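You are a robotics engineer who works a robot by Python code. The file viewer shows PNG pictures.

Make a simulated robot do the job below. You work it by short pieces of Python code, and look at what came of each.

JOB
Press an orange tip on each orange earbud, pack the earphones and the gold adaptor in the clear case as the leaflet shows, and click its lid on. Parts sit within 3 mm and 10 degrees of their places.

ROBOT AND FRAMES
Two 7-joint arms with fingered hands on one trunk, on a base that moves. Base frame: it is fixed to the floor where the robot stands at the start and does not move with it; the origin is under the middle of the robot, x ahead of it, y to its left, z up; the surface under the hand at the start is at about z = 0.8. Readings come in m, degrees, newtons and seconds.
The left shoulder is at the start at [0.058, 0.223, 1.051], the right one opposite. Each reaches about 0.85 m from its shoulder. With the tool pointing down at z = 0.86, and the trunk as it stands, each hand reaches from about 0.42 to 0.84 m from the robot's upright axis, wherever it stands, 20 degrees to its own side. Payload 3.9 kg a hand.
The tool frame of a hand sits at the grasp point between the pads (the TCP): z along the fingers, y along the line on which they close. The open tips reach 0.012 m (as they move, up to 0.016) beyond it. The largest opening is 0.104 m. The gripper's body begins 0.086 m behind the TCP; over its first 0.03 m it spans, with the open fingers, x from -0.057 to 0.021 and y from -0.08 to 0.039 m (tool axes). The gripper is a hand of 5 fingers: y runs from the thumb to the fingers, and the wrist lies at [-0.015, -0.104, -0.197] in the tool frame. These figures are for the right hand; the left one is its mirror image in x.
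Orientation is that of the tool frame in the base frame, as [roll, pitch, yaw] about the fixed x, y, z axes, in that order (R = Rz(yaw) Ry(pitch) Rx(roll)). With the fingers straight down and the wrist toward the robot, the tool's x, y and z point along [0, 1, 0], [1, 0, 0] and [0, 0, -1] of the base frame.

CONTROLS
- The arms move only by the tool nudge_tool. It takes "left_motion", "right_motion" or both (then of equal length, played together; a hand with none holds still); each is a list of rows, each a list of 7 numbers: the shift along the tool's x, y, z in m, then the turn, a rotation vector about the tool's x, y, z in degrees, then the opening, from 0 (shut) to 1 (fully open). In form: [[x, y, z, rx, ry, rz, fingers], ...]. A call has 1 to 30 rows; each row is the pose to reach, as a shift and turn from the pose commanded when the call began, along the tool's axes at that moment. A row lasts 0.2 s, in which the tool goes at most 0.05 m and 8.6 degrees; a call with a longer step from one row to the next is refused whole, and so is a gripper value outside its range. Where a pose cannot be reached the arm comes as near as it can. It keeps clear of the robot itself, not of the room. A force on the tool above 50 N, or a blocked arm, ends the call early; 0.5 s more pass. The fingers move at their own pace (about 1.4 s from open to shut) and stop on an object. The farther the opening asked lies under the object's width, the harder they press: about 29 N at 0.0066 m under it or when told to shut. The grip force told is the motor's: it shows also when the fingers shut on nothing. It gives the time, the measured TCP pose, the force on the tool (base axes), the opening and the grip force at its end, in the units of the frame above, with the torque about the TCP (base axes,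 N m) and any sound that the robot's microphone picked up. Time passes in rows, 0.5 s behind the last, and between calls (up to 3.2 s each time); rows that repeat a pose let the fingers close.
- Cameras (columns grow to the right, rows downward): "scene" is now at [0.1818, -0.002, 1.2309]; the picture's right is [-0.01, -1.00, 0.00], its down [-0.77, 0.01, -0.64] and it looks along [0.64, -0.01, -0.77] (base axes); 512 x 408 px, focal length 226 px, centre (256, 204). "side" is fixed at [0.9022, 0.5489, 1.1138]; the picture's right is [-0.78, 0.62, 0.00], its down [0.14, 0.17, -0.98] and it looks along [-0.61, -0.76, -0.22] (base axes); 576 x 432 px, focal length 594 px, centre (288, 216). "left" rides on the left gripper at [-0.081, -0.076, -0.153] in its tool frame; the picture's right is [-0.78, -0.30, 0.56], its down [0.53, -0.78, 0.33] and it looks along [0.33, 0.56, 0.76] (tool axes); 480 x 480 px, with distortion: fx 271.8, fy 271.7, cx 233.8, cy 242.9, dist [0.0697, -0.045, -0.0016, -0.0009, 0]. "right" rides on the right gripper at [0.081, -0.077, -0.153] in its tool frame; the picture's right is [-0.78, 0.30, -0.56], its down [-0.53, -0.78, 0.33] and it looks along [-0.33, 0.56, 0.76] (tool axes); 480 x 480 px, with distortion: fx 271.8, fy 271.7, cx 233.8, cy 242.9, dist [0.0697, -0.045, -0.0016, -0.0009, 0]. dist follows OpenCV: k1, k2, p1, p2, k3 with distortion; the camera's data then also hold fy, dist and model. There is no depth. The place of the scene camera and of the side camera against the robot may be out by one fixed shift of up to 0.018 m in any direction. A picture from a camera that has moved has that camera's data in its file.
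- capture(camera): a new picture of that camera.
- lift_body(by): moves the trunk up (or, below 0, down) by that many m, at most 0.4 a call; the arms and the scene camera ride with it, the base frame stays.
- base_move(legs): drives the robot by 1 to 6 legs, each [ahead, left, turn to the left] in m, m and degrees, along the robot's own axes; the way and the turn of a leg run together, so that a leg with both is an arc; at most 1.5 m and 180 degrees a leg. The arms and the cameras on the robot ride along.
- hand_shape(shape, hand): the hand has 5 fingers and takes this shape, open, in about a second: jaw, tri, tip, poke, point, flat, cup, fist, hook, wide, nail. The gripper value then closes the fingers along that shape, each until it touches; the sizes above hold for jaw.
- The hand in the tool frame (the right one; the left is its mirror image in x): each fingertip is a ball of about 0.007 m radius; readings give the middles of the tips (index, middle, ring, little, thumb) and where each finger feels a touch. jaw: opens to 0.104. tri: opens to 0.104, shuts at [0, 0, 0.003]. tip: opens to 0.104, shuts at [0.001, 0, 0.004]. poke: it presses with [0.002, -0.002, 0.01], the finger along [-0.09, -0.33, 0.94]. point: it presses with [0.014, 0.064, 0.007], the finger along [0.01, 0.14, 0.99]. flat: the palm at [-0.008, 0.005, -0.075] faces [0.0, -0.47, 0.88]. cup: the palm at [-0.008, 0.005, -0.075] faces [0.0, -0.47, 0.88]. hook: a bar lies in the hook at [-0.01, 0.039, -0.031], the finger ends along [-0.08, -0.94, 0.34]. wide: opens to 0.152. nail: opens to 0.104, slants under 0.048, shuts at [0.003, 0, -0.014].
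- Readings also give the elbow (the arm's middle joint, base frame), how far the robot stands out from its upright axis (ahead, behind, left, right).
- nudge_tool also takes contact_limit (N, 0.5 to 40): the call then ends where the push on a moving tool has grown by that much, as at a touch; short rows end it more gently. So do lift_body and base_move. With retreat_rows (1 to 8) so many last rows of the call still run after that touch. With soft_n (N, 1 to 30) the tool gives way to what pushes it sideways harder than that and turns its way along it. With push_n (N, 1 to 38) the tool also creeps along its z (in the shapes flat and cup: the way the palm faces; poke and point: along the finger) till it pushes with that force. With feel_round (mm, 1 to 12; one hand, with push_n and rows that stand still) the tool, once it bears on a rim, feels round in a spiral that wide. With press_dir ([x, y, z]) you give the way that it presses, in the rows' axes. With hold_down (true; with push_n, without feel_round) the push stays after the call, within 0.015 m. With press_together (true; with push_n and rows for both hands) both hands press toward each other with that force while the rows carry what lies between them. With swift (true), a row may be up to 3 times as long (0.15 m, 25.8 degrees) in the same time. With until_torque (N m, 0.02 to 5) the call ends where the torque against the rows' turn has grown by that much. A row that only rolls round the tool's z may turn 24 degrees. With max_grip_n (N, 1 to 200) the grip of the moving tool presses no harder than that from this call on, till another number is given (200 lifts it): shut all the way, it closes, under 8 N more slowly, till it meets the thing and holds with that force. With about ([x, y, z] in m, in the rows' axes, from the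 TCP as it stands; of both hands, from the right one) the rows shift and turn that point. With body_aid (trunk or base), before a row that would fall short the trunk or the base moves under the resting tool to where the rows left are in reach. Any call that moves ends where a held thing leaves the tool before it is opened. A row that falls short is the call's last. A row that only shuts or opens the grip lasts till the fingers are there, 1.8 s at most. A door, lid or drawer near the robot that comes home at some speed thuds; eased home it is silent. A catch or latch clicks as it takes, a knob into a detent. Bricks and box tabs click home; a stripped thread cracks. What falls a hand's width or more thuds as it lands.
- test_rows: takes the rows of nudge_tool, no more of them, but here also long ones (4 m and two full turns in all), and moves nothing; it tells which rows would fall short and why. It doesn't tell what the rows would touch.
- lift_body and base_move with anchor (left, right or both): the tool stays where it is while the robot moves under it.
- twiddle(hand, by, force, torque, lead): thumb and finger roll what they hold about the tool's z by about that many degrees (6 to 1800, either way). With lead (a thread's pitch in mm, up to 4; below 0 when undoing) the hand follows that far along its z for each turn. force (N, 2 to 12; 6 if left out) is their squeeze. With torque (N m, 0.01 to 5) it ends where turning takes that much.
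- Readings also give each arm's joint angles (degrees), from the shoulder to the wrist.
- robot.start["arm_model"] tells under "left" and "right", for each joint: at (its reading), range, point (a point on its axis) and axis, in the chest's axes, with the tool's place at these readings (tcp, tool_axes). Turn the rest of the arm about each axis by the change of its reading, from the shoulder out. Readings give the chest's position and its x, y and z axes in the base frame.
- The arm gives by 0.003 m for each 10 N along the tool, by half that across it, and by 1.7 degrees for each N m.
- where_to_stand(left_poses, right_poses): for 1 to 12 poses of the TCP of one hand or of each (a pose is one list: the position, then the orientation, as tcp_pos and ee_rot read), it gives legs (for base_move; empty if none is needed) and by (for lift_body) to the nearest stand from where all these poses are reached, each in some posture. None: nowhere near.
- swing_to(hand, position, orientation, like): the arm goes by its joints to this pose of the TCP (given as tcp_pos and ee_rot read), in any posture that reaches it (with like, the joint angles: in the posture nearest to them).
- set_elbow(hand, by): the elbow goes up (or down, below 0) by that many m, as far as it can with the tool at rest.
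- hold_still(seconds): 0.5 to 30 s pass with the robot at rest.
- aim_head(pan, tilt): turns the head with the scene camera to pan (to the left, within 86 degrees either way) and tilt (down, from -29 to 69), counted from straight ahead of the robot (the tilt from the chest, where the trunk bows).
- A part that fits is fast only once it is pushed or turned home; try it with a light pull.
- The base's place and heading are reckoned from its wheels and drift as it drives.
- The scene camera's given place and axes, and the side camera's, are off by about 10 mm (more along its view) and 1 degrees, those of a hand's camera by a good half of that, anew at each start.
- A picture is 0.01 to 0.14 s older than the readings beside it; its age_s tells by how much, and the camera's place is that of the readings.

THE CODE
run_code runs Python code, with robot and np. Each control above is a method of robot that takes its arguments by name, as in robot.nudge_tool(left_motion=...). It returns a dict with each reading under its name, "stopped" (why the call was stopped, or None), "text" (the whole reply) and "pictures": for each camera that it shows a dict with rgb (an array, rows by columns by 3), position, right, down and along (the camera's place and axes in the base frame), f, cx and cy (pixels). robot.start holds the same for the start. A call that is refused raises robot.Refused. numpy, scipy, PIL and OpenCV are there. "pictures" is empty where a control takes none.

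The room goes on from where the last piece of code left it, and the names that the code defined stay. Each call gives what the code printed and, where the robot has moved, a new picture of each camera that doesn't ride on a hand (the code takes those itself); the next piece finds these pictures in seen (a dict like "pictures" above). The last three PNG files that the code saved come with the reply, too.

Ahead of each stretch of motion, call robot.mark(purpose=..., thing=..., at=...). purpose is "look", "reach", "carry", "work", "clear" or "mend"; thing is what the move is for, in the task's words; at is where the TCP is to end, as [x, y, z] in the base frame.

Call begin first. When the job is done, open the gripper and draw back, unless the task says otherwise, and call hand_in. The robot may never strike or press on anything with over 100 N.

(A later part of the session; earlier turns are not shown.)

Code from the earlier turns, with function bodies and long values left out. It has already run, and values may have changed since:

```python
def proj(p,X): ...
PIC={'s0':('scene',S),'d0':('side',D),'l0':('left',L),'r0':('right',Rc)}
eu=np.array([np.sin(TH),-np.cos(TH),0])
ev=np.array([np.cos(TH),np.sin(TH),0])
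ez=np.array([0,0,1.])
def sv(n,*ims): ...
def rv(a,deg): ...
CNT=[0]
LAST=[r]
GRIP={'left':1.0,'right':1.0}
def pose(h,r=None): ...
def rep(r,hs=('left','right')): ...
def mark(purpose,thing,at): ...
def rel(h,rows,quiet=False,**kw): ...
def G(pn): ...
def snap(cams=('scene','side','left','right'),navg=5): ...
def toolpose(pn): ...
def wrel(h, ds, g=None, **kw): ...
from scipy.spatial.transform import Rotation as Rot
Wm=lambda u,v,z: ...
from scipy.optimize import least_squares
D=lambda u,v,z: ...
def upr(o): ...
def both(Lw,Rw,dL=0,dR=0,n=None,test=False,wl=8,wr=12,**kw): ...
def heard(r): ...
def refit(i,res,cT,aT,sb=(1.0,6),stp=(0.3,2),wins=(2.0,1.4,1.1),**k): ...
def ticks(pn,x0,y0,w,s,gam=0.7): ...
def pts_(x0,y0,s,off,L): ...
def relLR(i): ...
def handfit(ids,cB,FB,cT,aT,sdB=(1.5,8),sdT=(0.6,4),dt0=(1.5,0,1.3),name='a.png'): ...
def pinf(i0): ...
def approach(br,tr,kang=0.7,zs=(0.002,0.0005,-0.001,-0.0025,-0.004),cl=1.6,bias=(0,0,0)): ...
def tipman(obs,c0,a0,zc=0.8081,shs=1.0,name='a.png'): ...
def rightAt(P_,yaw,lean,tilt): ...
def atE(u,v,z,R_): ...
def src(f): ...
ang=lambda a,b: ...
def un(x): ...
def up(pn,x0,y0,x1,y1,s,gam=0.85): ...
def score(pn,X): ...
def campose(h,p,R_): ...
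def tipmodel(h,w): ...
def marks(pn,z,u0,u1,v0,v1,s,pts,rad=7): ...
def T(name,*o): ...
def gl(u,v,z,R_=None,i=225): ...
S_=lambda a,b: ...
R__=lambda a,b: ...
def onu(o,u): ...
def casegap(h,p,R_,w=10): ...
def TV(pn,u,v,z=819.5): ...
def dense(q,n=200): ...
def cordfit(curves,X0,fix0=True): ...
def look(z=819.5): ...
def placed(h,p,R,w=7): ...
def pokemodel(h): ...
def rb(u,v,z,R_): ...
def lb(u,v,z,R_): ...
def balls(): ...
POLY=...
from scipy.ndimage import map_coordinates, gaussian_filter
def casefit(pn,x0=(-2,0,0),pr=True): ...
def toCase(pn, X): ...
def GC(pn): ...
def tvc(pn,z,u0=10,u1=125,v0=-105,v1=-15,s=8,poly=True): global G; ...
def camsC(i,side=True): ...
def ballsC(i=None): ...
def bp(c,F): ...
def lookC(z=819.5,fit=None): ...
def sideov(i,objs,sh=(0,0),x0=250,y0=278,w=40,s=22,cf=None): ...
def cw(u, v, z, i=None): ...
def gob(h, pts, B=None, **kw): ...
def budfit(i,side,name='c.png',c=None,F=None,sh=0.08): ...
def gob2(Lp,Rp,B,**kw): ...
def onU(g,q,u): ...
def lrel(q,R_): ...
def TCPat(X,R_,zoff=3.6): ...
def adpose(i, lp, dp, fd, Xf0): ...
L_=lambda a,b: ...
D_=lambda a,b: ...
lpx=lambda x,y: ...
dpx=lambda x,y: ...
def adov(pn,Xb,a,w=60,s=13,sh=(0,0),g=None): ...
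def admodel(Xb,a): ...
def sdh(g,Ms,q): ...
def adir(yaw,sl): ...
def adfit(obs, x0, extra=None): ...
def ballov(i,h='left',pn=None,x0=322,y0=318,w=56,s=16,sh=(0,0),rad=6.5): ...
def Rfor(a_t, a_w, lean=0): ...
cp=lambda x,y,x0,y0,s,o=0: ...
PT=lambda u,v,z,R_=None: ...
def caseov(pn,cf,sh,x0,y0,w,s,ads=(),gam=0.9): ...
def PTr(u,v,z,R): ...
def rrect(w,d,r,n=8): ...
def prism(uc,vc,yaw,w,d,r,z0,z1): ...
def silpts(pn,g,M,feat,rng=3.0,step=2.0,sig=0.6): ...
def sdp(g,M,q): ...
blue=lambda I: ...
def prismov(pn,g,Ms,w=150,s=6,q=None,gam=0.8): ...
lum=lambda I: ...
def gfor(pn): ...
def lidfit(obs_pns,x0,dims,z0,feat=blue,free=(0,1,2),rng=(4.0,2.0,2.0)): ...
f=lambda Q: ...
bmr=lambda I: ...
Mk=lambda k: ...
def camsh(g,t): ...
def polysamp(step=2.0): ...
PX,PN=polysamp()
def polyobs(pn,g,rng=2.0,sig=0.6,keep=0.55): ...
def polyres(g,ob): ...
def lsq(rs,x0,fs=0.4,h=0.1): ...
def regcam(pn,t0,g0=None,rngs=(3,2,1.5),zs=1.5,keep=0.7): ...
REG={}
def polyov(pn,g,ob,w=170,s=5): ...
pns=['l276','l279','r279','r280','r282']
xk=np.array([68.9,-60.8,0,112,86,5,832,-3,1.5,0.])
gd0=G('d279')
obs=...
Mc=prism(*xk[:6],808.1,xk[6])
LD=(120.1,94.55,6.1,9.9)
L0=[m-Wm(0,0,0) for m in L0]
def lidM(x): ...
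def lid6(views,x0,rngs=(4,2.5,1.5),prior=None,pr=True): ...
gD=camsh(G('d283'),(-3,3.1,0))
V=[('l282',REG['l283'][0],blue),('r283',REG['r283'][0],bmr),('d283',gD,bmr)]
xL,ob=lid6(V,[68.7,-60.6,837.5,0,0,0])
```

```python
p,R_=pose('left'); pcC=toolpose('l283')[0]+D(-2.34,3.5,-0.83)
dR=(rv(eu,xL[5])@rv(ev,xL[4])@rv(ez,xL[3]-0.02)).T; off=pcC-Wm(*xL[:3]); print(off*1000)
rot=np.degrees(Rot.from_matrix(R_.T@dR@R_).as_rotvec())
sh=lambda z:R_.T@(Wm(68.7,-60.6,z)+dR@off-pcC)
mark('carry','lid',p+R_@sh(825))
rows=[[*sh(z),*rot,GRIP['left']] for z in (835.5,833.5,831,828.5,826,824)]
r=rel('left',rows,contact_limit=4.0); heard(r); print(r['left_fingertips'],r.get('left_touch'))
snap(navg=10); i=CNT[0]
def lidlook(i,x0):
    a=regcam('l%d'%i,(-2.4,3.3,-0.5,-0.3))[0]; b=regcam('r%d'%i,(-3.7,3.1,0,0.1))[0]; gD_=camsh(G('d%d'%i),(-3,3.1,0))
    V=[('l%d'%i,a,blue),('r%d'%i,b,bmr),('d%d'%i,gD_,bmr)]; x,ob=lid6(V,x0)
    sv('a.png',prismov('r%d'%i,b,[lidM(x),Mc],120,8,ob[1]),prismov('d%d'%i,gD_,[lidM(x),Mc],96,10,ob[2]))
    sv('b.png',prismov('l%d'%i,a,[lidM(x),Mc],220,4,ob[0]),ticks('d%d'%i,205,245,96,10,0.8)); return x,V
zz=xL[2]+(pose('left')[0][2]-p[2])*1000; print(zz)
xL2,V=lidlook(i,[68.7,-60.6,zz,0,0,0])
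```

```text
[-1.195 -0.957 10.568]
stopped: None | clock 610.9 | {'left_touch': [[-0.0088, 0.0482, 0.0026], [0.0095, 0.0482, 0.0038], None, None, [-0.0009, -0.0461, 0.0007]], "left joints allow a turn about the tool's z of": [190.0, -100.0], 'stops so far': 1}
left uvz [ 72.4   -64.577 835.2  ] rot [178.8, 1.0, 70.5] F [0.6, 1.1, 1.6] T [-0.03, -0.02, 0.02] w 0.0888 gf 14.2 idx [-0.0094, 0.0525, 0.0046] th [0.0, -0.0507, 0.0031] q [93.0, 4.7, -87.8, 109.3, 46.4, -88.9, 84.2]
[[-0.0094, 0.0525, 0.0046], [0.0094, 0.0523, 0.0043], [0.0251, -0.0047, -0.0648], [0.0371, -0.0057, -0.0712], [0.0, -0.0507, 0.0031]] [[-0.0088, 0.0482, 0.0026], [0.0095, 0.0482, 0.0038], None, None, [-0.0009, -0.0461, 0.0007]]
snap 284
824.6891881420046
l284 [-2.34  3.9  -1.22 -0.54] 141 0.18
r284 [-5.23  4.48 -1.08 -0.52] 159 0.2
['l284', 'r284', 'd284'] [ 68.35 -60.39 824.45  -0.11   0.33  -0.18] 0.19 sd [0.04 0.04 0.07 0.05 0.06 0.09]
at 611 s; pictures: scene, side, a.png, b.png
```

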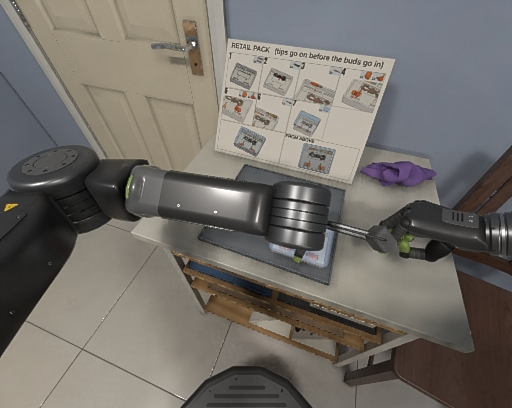

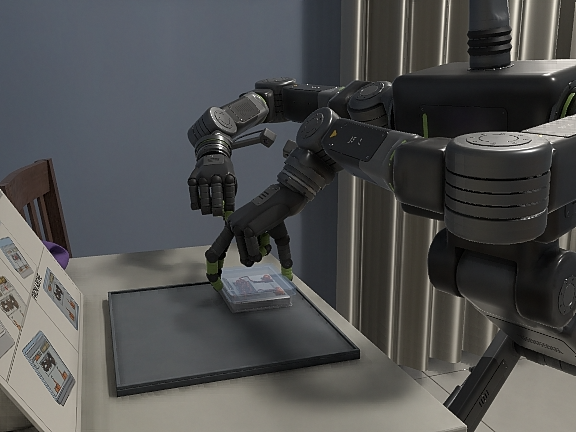

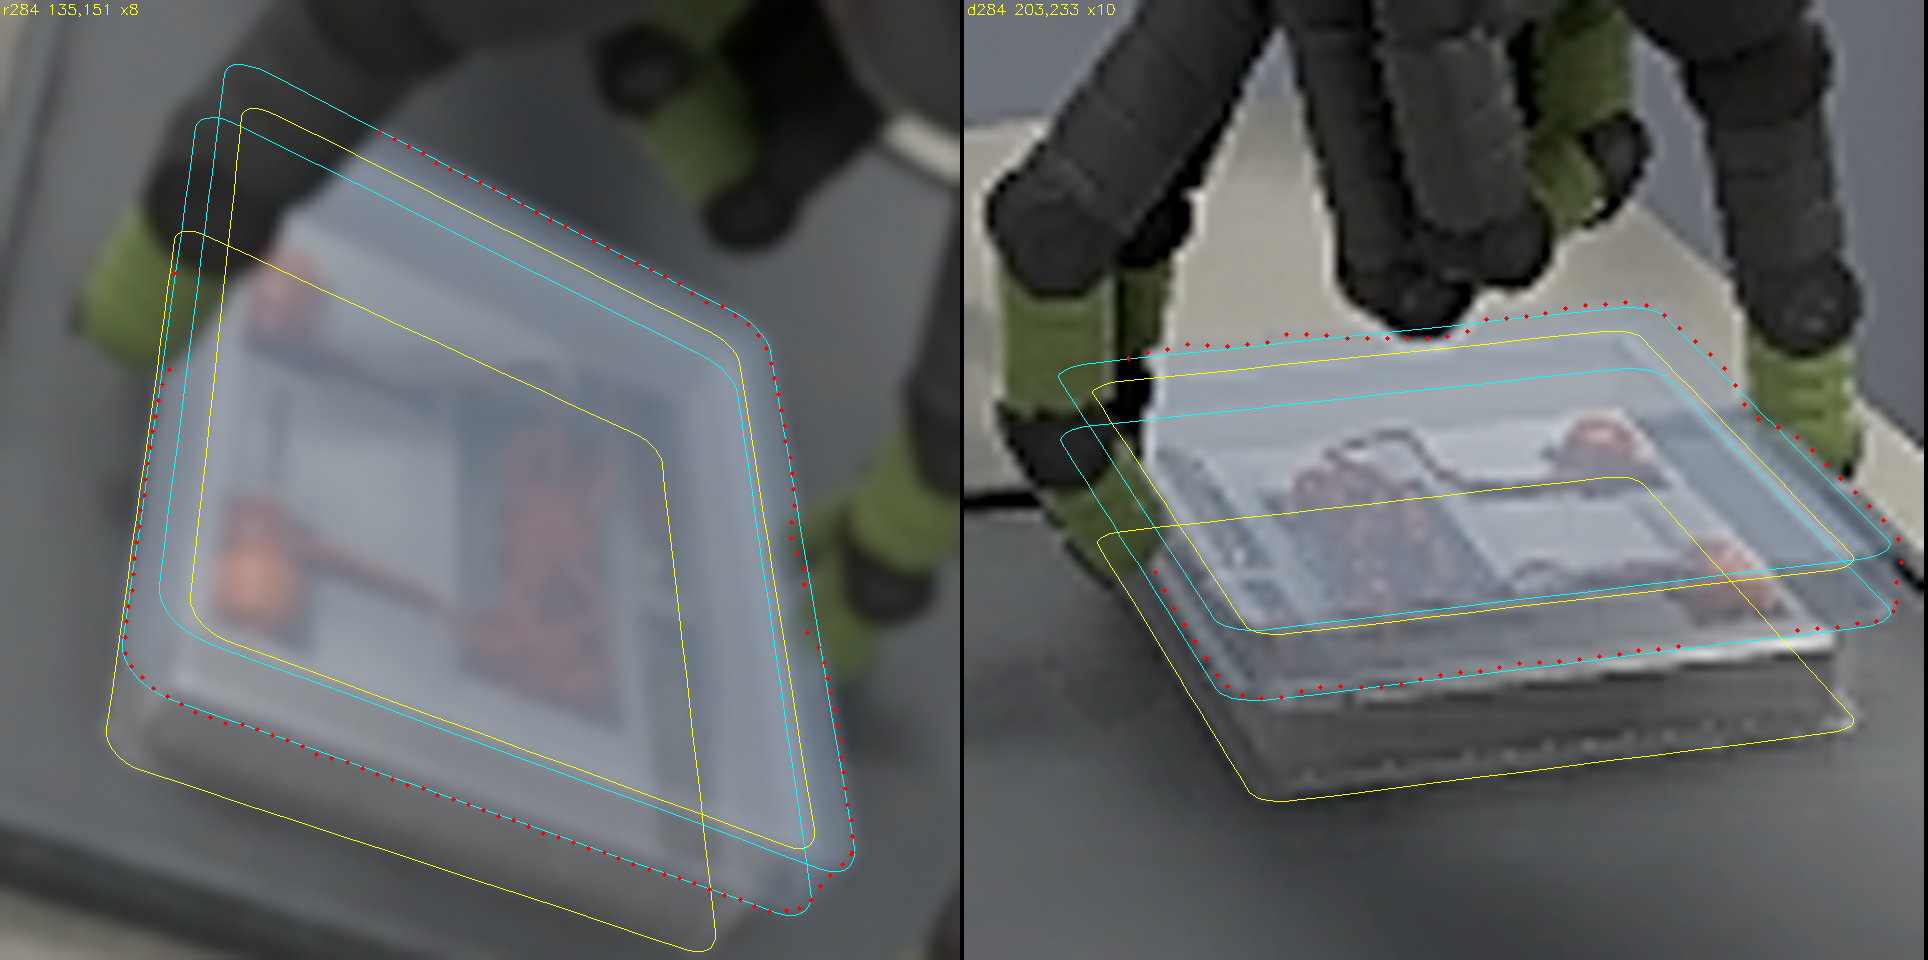

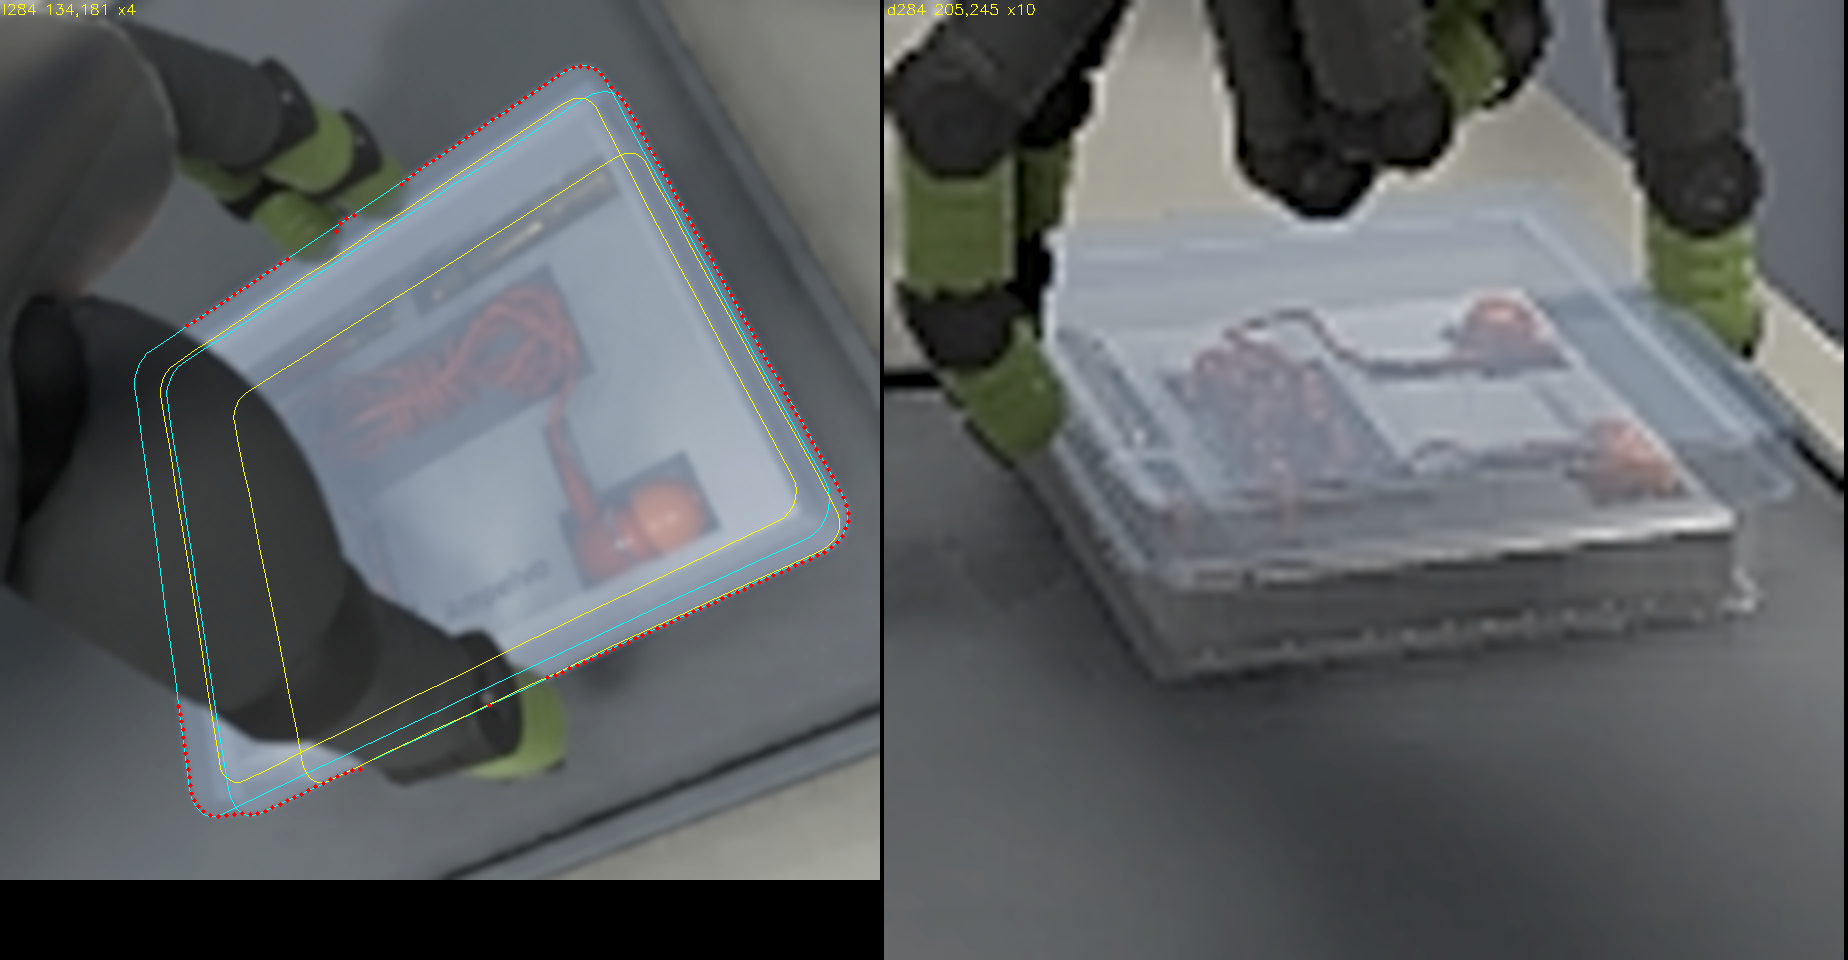

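```python
p,R_=pose('left'); mark('work','lid',p+D(0,0,-2))
r=rel('left',[[0,0,0,0,0,0,GRIP['left']]]*6,push_n=12); print(r['text'][:1200]); heard(r)
snap(navg=10); i=CNT[0]; xL3,V=lidlook(i,xL2)
```

```text
stopped: None | clock 612.2 | {'left_mean force': [0.1, 0.37, 8.44], 'left_touch': [[-0.0099, 0.0484, 0.0006], [0.0089, 0.0483, 0.0029], None, None, [0.0004, -0.0463, -0.0011]], 'right_mean force': [-0.07, -0.01, 0.34], "left joints allow a turn about the tool's z of": [190.0, -100.0], 'stops so far': 1}
left uvz [ 72.729 -64.881 833.4  ] rot [178.5, 0.9, 70.5] F [-0.4, 1.9, 11.5] T [0.03, 0.01, 0.02] w 0.088 gf 13.9 idx [-0.0094, 0.0525, 0.0046] th [0.0004, -0.0508, 0.0038] q [92.7, 4.7, -88.1, 109.2, 45.7, -88.6, 84.3]
clock: 612.2
left_tcp_pos: [0.4256, -0.1231, 0.8334]
left_ee_rot: [178.5, 0.9, 70.5]
left_wrist_force: [-0.4, 1.9, 11.5]
left_mean force: [0.1, 0.37, 8.44]
left_wrist_torque: [0.03, 0.01, 0.02]
left_grip_width: 0.088
left_grasp_force: 13.9
left_shape: tri
left_fingertips: [[-0.0094, 0.0525, 0.0046], [0.0093, 0.0531, 0.0029], [0.0251, -0.0047, -0.0648], [0.0371, -0.0057, -0.0712], [0.0004, -0.0508, 0.0038]]
left_touch: [[-0.0099, 0.0484, 0.0006], [0.0089, 0.0483, 0.0029], -, -, [0.0004, -0.0463, -0.0011]]
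left_joint angles: [92.7, 4.7, -88.1, 109.2, 45.7, -88.6, 84.3]
left_elbow: [0.3813, 0.2285, 1.0116]
right_tcp_pos: [0.3779, -0.2588, 0.8696]
right_ee_rot: [160.4, -4.7, 146.1]
right_wrist_force: [0.6, 0.4, -0.3]
right_mean force: [-0.07, -0.01, 0.34]
right_wrist_torque: [-0.03, 0.02, -0.04]
right_grip_width: 0.0
right_grasp_force: 0.0
right_shape: poke
right_fingertips: [[0.0029, -0.0002, 0.0033], [-0.0086, -0.0031, -0.0472], [-0.0256, -0.0076, -0.0553], [-0.0377, -0.0076, -0.0619], [0.0054, -0.0027, -0.042]]
right_joint angles: [66.0, 96.8, -65.2, 127.9, 129.5, -34.9, -46.4]
right_elbow: [0.0462, -0.5512, 1.0702]
left joints allow a turn about the tool's z of: [190.0, -100.0]
tru
snap 285
l285 [-3.16  2.9  -0.86 -0.54] 137 0.18
r285 [-2.52  2.14 -1.83 -0.16] 157 0.13
['l285', 'r285', 'd285'] [ 68.38 -60.27 824.11  -0.08   0.55   0.04] 0.2 sd [0.04 0.05 0.07 0.05 0.07 0.1 ]
at 612 s; pictures: scene, side, a.png, b.png
```

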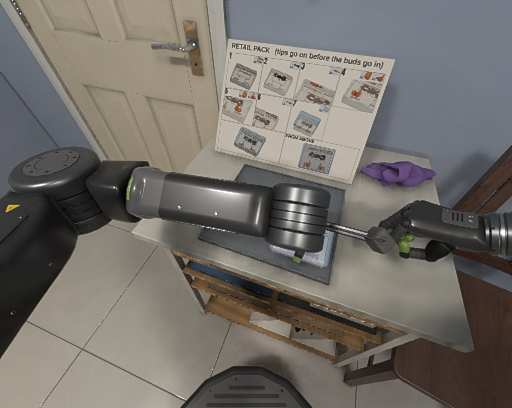

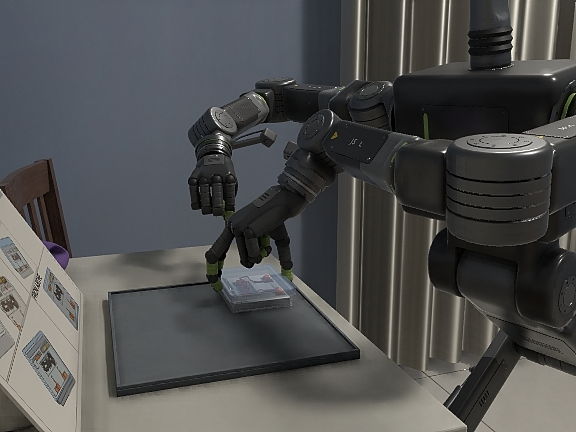

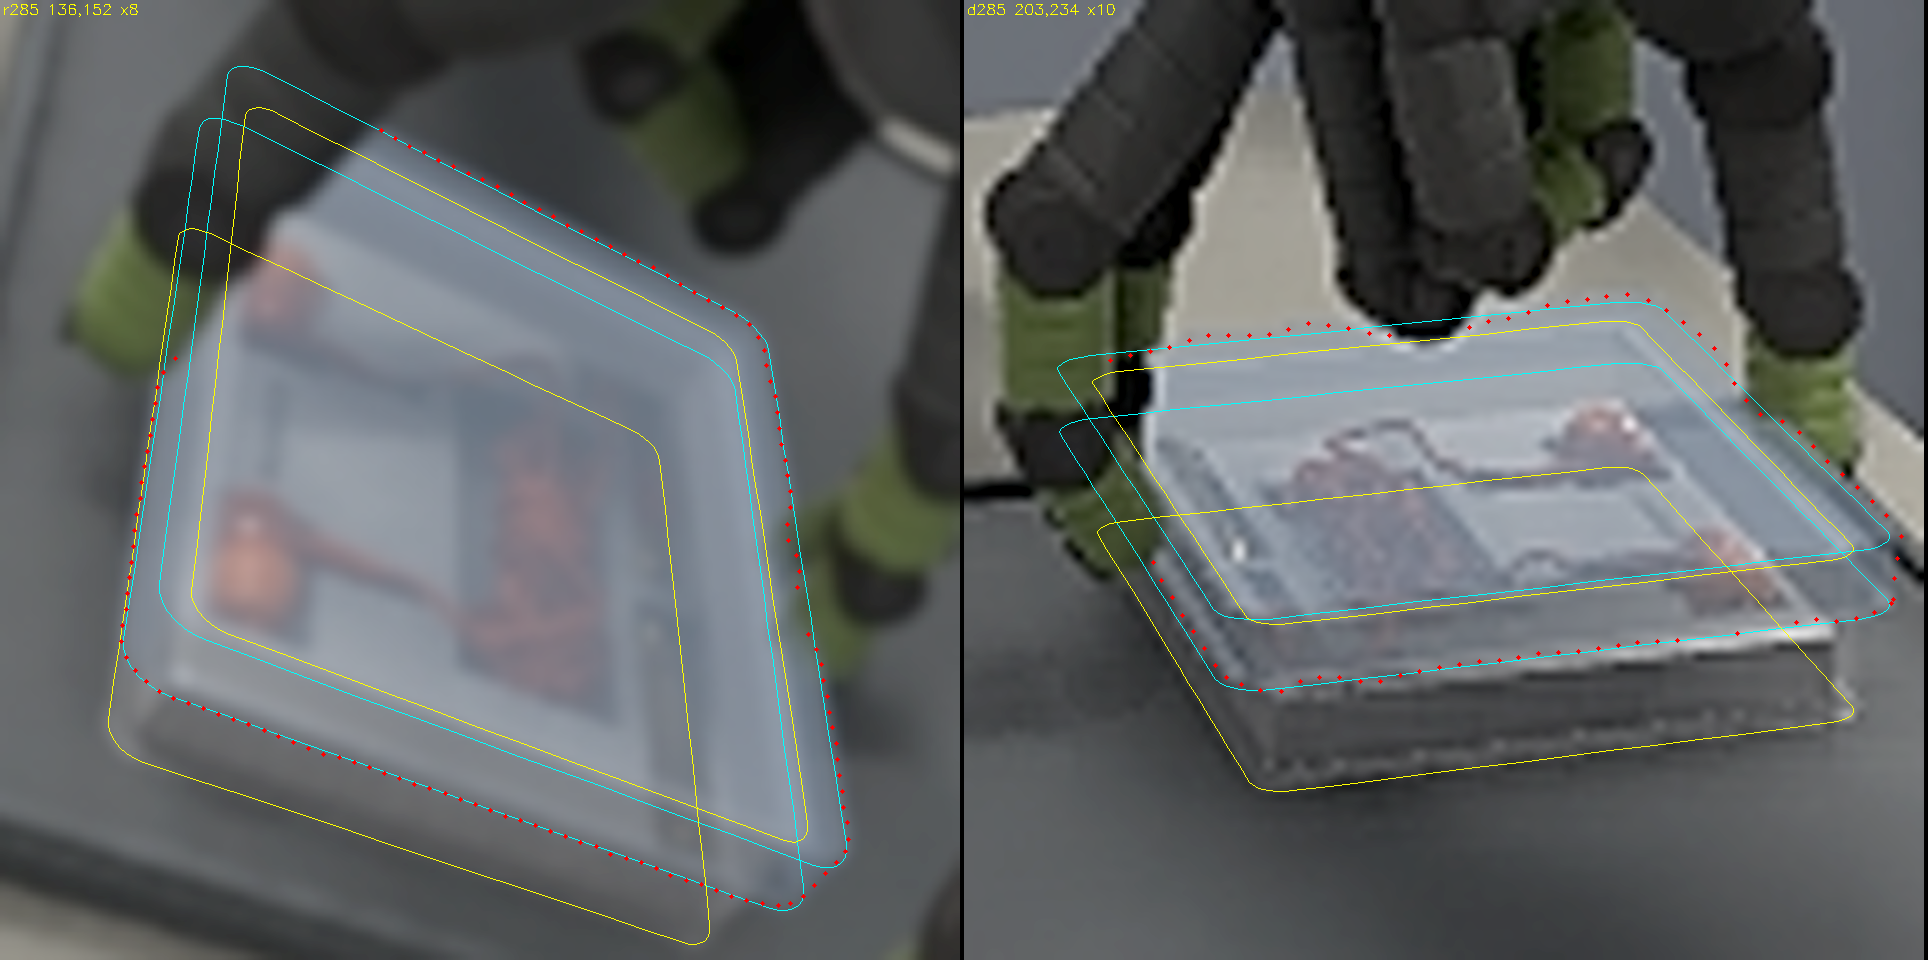

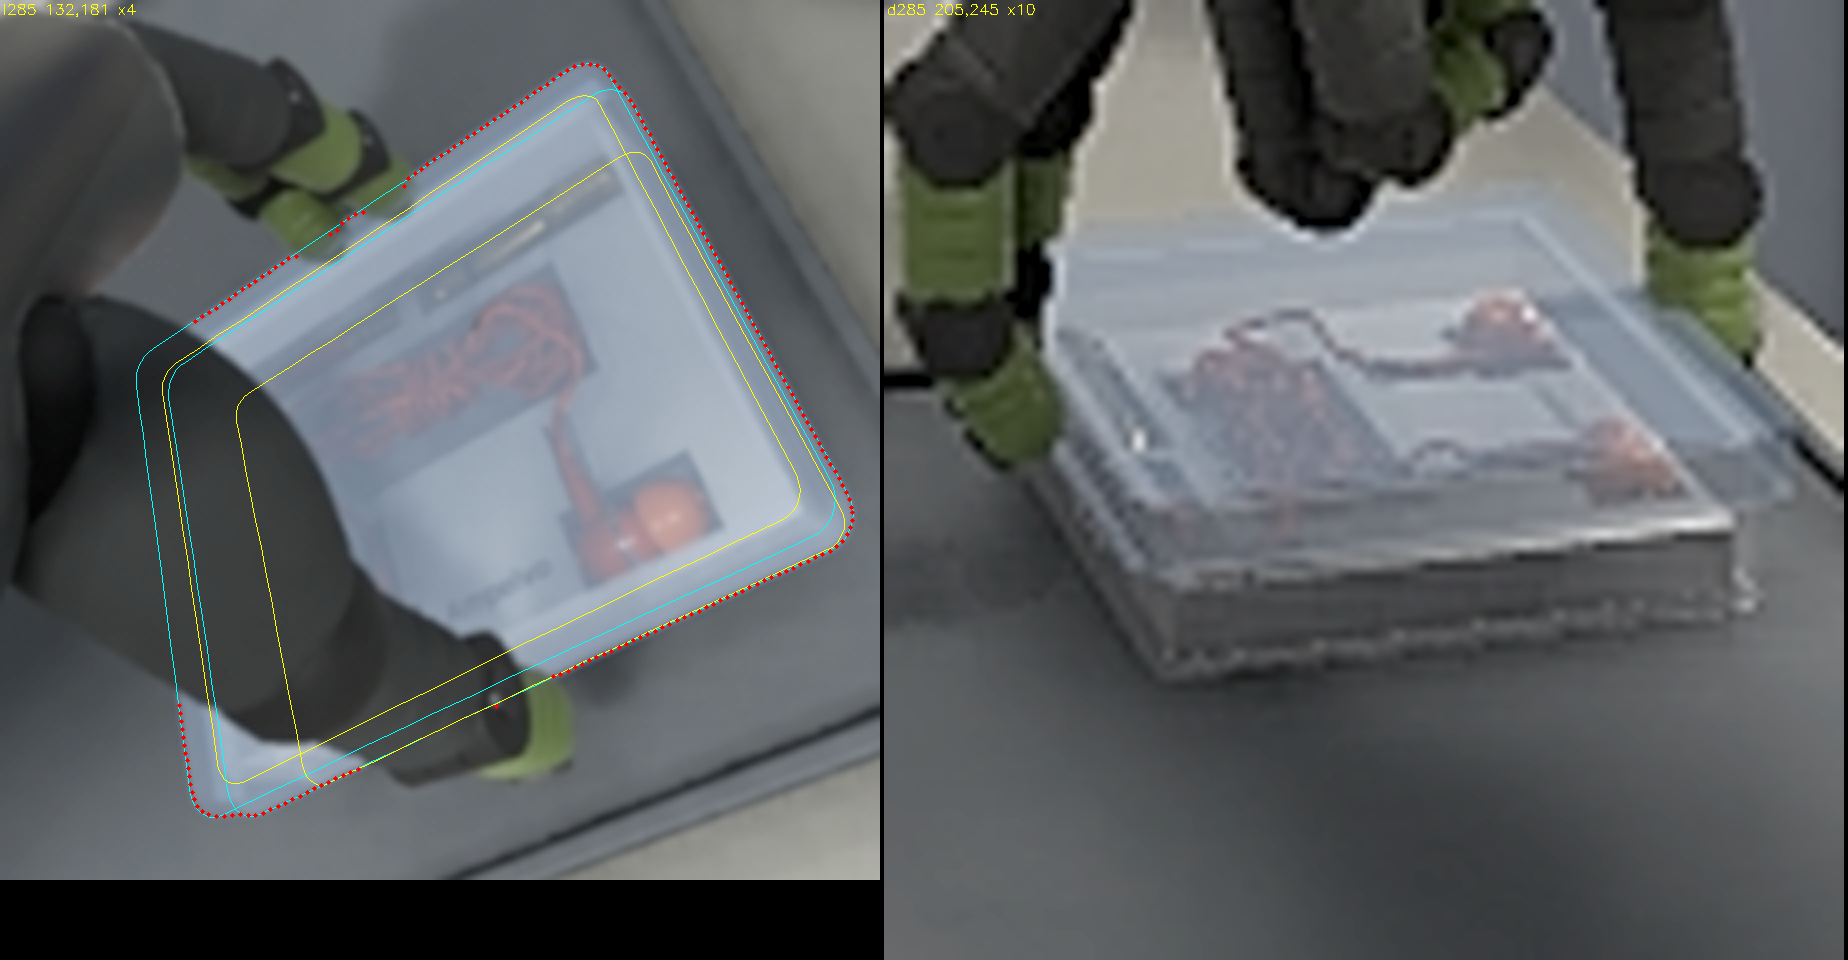

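```python
p,R_=pose('left'); mark('work','lid',p+D(0,0,-2))
r=rel('left',[[0,0,0,0,0,0,0.75]]*7,push_n=20,max_grip_n=25); print(r['text'][:420]); print(r['text'][-400:]); heard(r)
snap(navg=10); i=CNT[0]; xL4,V=lidlook(i,xL3)
```

```text
stopped: None | clock 614.2 | {'left_mean force': [-0.76, 2.37, 18.63], 'left_touch': [[-0.0098, 0.0479, 0.0001], [0.0089, 0.0479, 0.0032], None, None, [0.0011, -0.048, -0.002]], 'right_mean force': [-0.19, 0.03, 0.0], "left joints allow a turn about the tool's z of": [190.0, -100.0], 'heard': 'snap', 'stops so far': 1}
left uvz [ 73.228 -63.089 831.7  ] rot [178.2, 1.1, 70.6] F [-2.0, 1.9, 20.7] T [0.04, 0.0, 0.07] w 0.088 gf 24.8 idx [-0.0094, 0.0525, 0.0046] th [0.0004, -0.0508, 0.0038] q [92.3, 4.6, -88.3, 109.0, 45.0, -88.5, 84.5]
clock: 614.2
left_tcp_pos: [0.4271, -0.1242, 0.8317]
left_ee_rot: [178.2, 1.1, 70.6]
left_wrist_force: [-2.0, 1.9, 20.7]
left_mean force: [-0.76, 2.37, 18.63]
left_wrist_torque: [0.04, 0.0, 0.07]
left_grip_width: 0.088
left_grasp_force: 24.8
left_shape: tri
left_fingertips: [[-0.0094, 0.0525, 0.0046], [0.0094, 0.0522, 0.0041], [0.0247, -0.0039, -0.0647], [0.0371, -0.0057, -0.0712], [0.0004, -0.0508, 0.0038]]
left_tou
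0.0462, -0.5512, 1.0702]
left joints allow a turn about the tool's z of: [190.0, -100.0]
trunk travel left (down, up): [-0.175, 0.216]
robot x, y, heading: [-0.0, 0.0014, -0.2]
stands out: [0.502, 0.425, 0.287, 0.62]
chest position: [0.0176, -0.0018, 1.0557]
chest axes: [[0.9861, 0.0002, -0.166], [0.0, 1.0, 0.0013], [0.166, -0.0013, 0.9861]]
head pan, tilt: [-0.6, 40.6]
heard: snap
stops so far: 1
SOUND ['heard: snap']
snap 286
l286 [-3.3   2.5   0.47 -0.43] 131 0.17
r286 [-4.69  4.26 -2.03 -0.59] 151 0.19
['l286', 'r286', 'd286'] [ 68.26 -59.97 823.31  -0.13   0.36  -0.18] 0.11 sd [0.04 0.04 0.07 0.05 0.06 0.09]
at 614 s; pictures: scene, side, a.png, b.png
```

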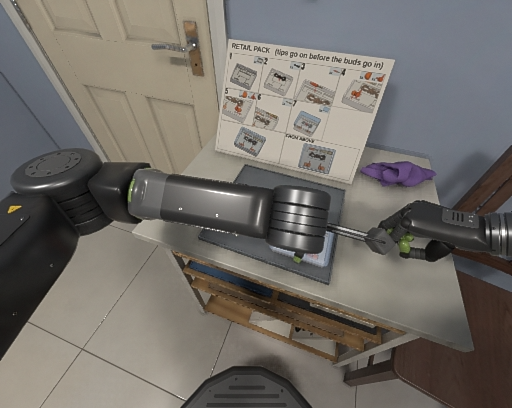

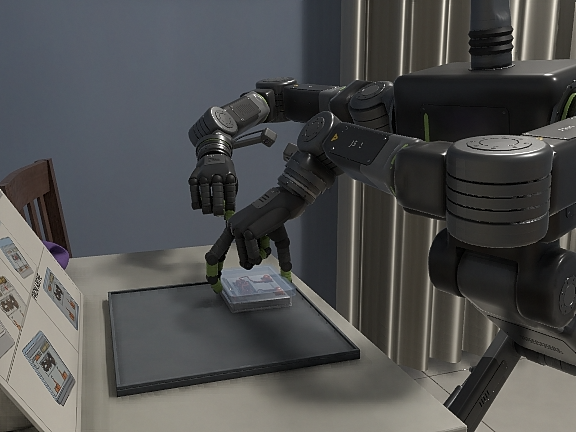

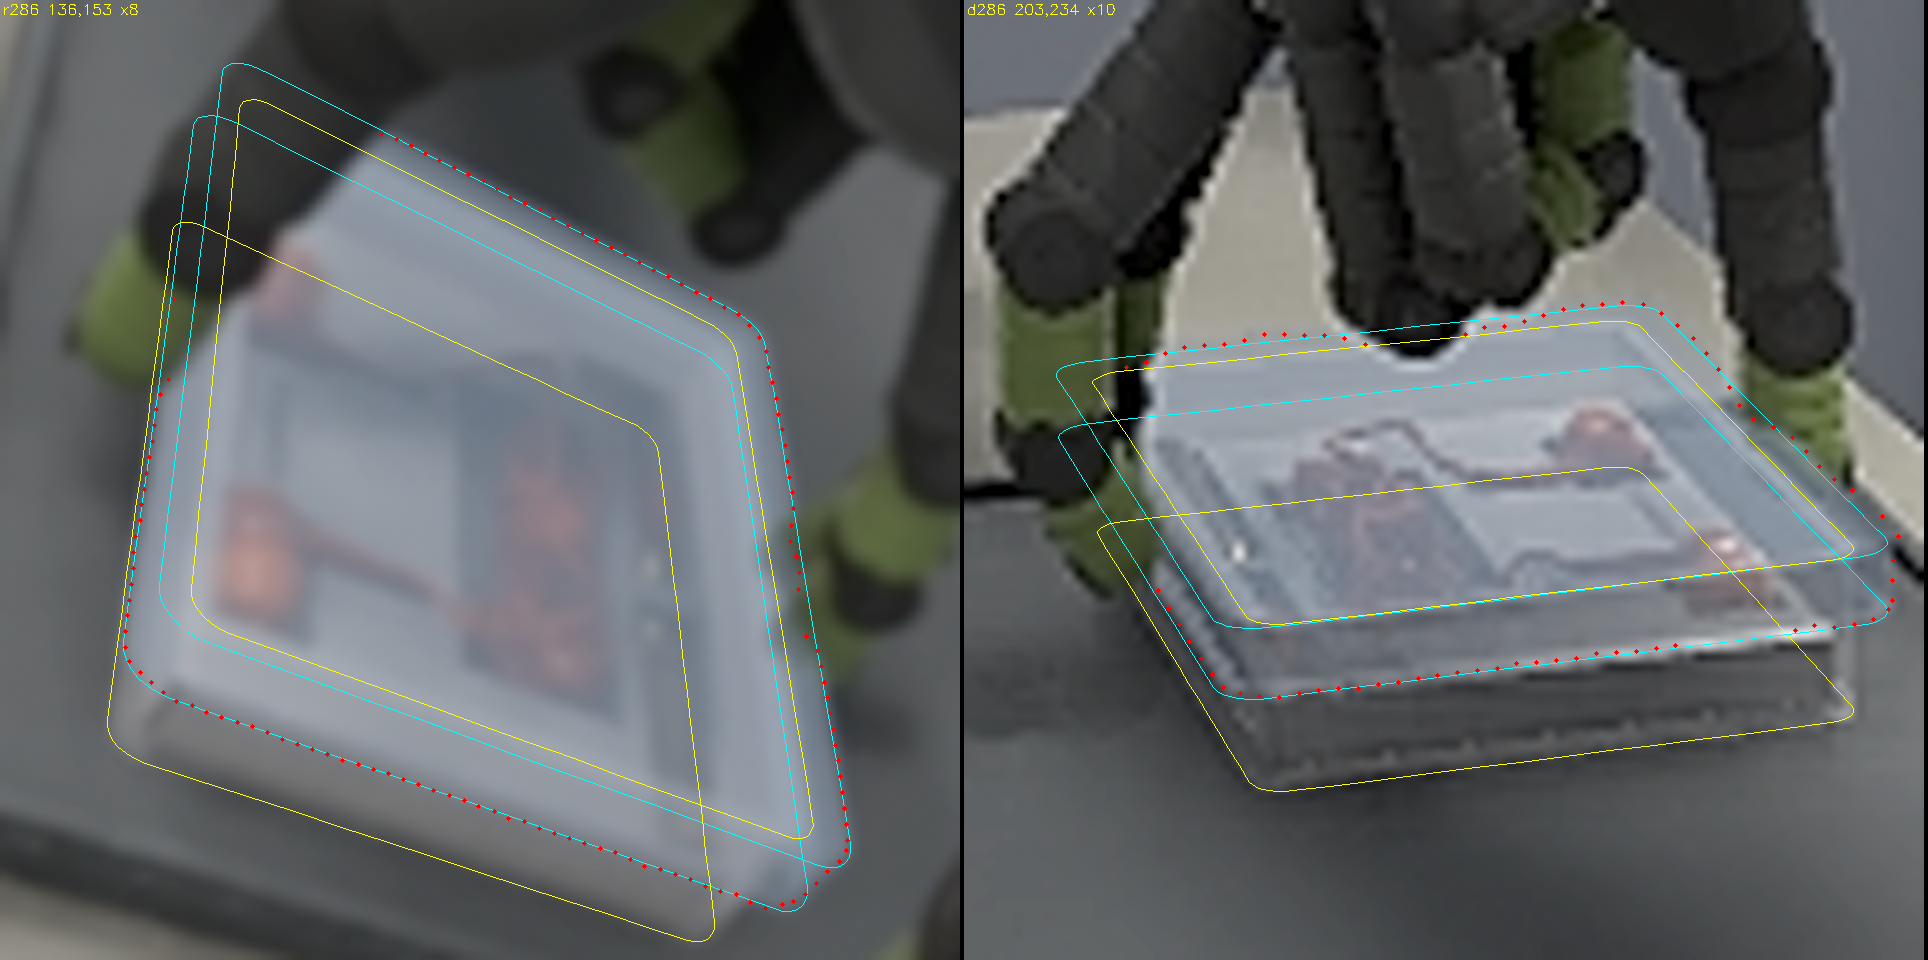

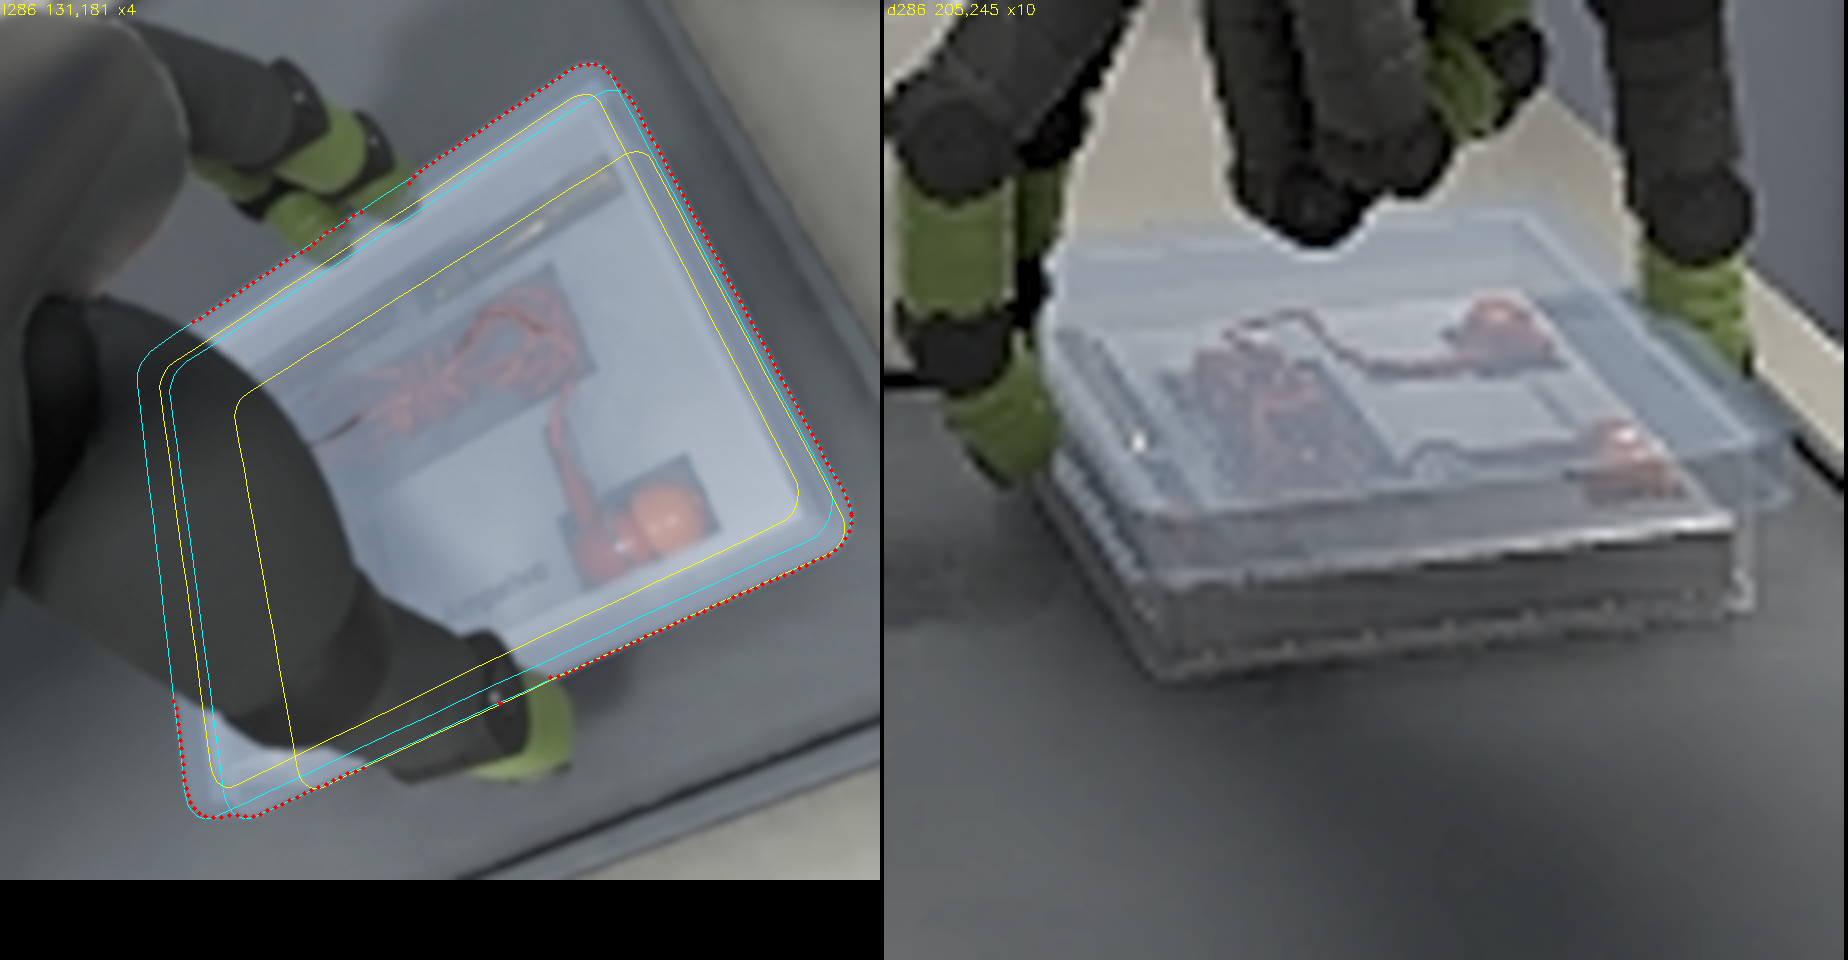

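```python
r=robot.hold_still(seconds=0.5); LAST[0]=r; rep(r,['left']); heard(r)
```

```text
stopped: None | clock 614.7 | {'left_mean force': [-0.8, 2.45, 20.22], 'left_touch': [[-0.009, 0.0478, 0.0003], [0.0093, 0.0487, 0.0028], None, None, [0.0009, -0.0465, -0.0018]], 'right_mean force': [-0.26, -0.06, -0.3], 'stops so far': 1}
left uvz [ 73.321 -63.053 831.7  ] rot [178.2, 1.1, 70.6] F [-0.9, 2.8, 19.8] T [0.01, 0.01, 0.07] w 0.088 gf 24.9 idx [-0.0094, 0.0525, 0.0046] th [0.0004, -0.0508, 0.0038] q [92.3, 4.5, -88.3, 108.9, 45.0, -88.5, 84.5]
at 615 s; pictures: scene, side
```

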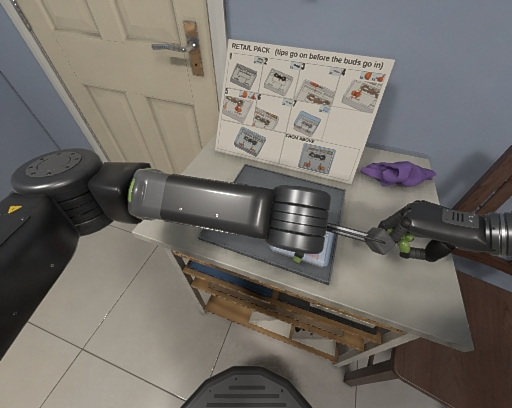

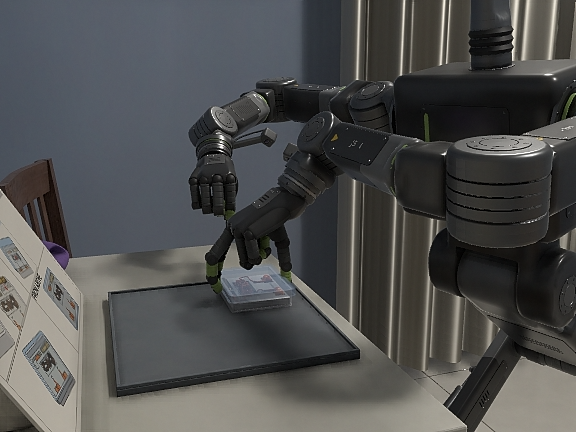

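```python
p,R_=pose('left'); mark('work','lid',p+D(0,0,5))
r=wrel('left',[D(0,0,z) for z in (3.5,7,9.5,11.5)],max_grip_n=16); heard(r)
snap(navg=10); i=CNT[0]
sv('a.png',ticks('d286',205,245,96,10,0.8),ticks('d%d'%i,205,245,96,10,0.8)); sv('b.png',ticks('l286',131,181,220,4,0.8),ticks('l%d'%i,131,181,220,4,0.8))
```

```text
stopped: None | clock 616.0 | {'left_touch': [[-0.0095, 0.0471, 0.0014], [0.0097, 0.0488, 0.0043], None, None, [0.0018, -0.0476, -0.0008]], "left joints allow a turn about the tool's z of": [190.0, -100.0], 'stops so far': 1}
left uvz [ 73.321 -63.053 834.1  ] rot [178.7, 0.9, 70.5] F [-1.7, 1.5, 2.4] T [0.0, -0.08, -0.02] w 0.0878 gf 16.2 idx [-0.0094, 0.0525, 0.0046] th [0.0015, -0.0525, 0.0027] q [92.6, 4.5, -87.9, 108.9, 45.8, -88.8, 84.0]
snap 287
at 616 s; pictures: scene, side, a.png, b.png
```

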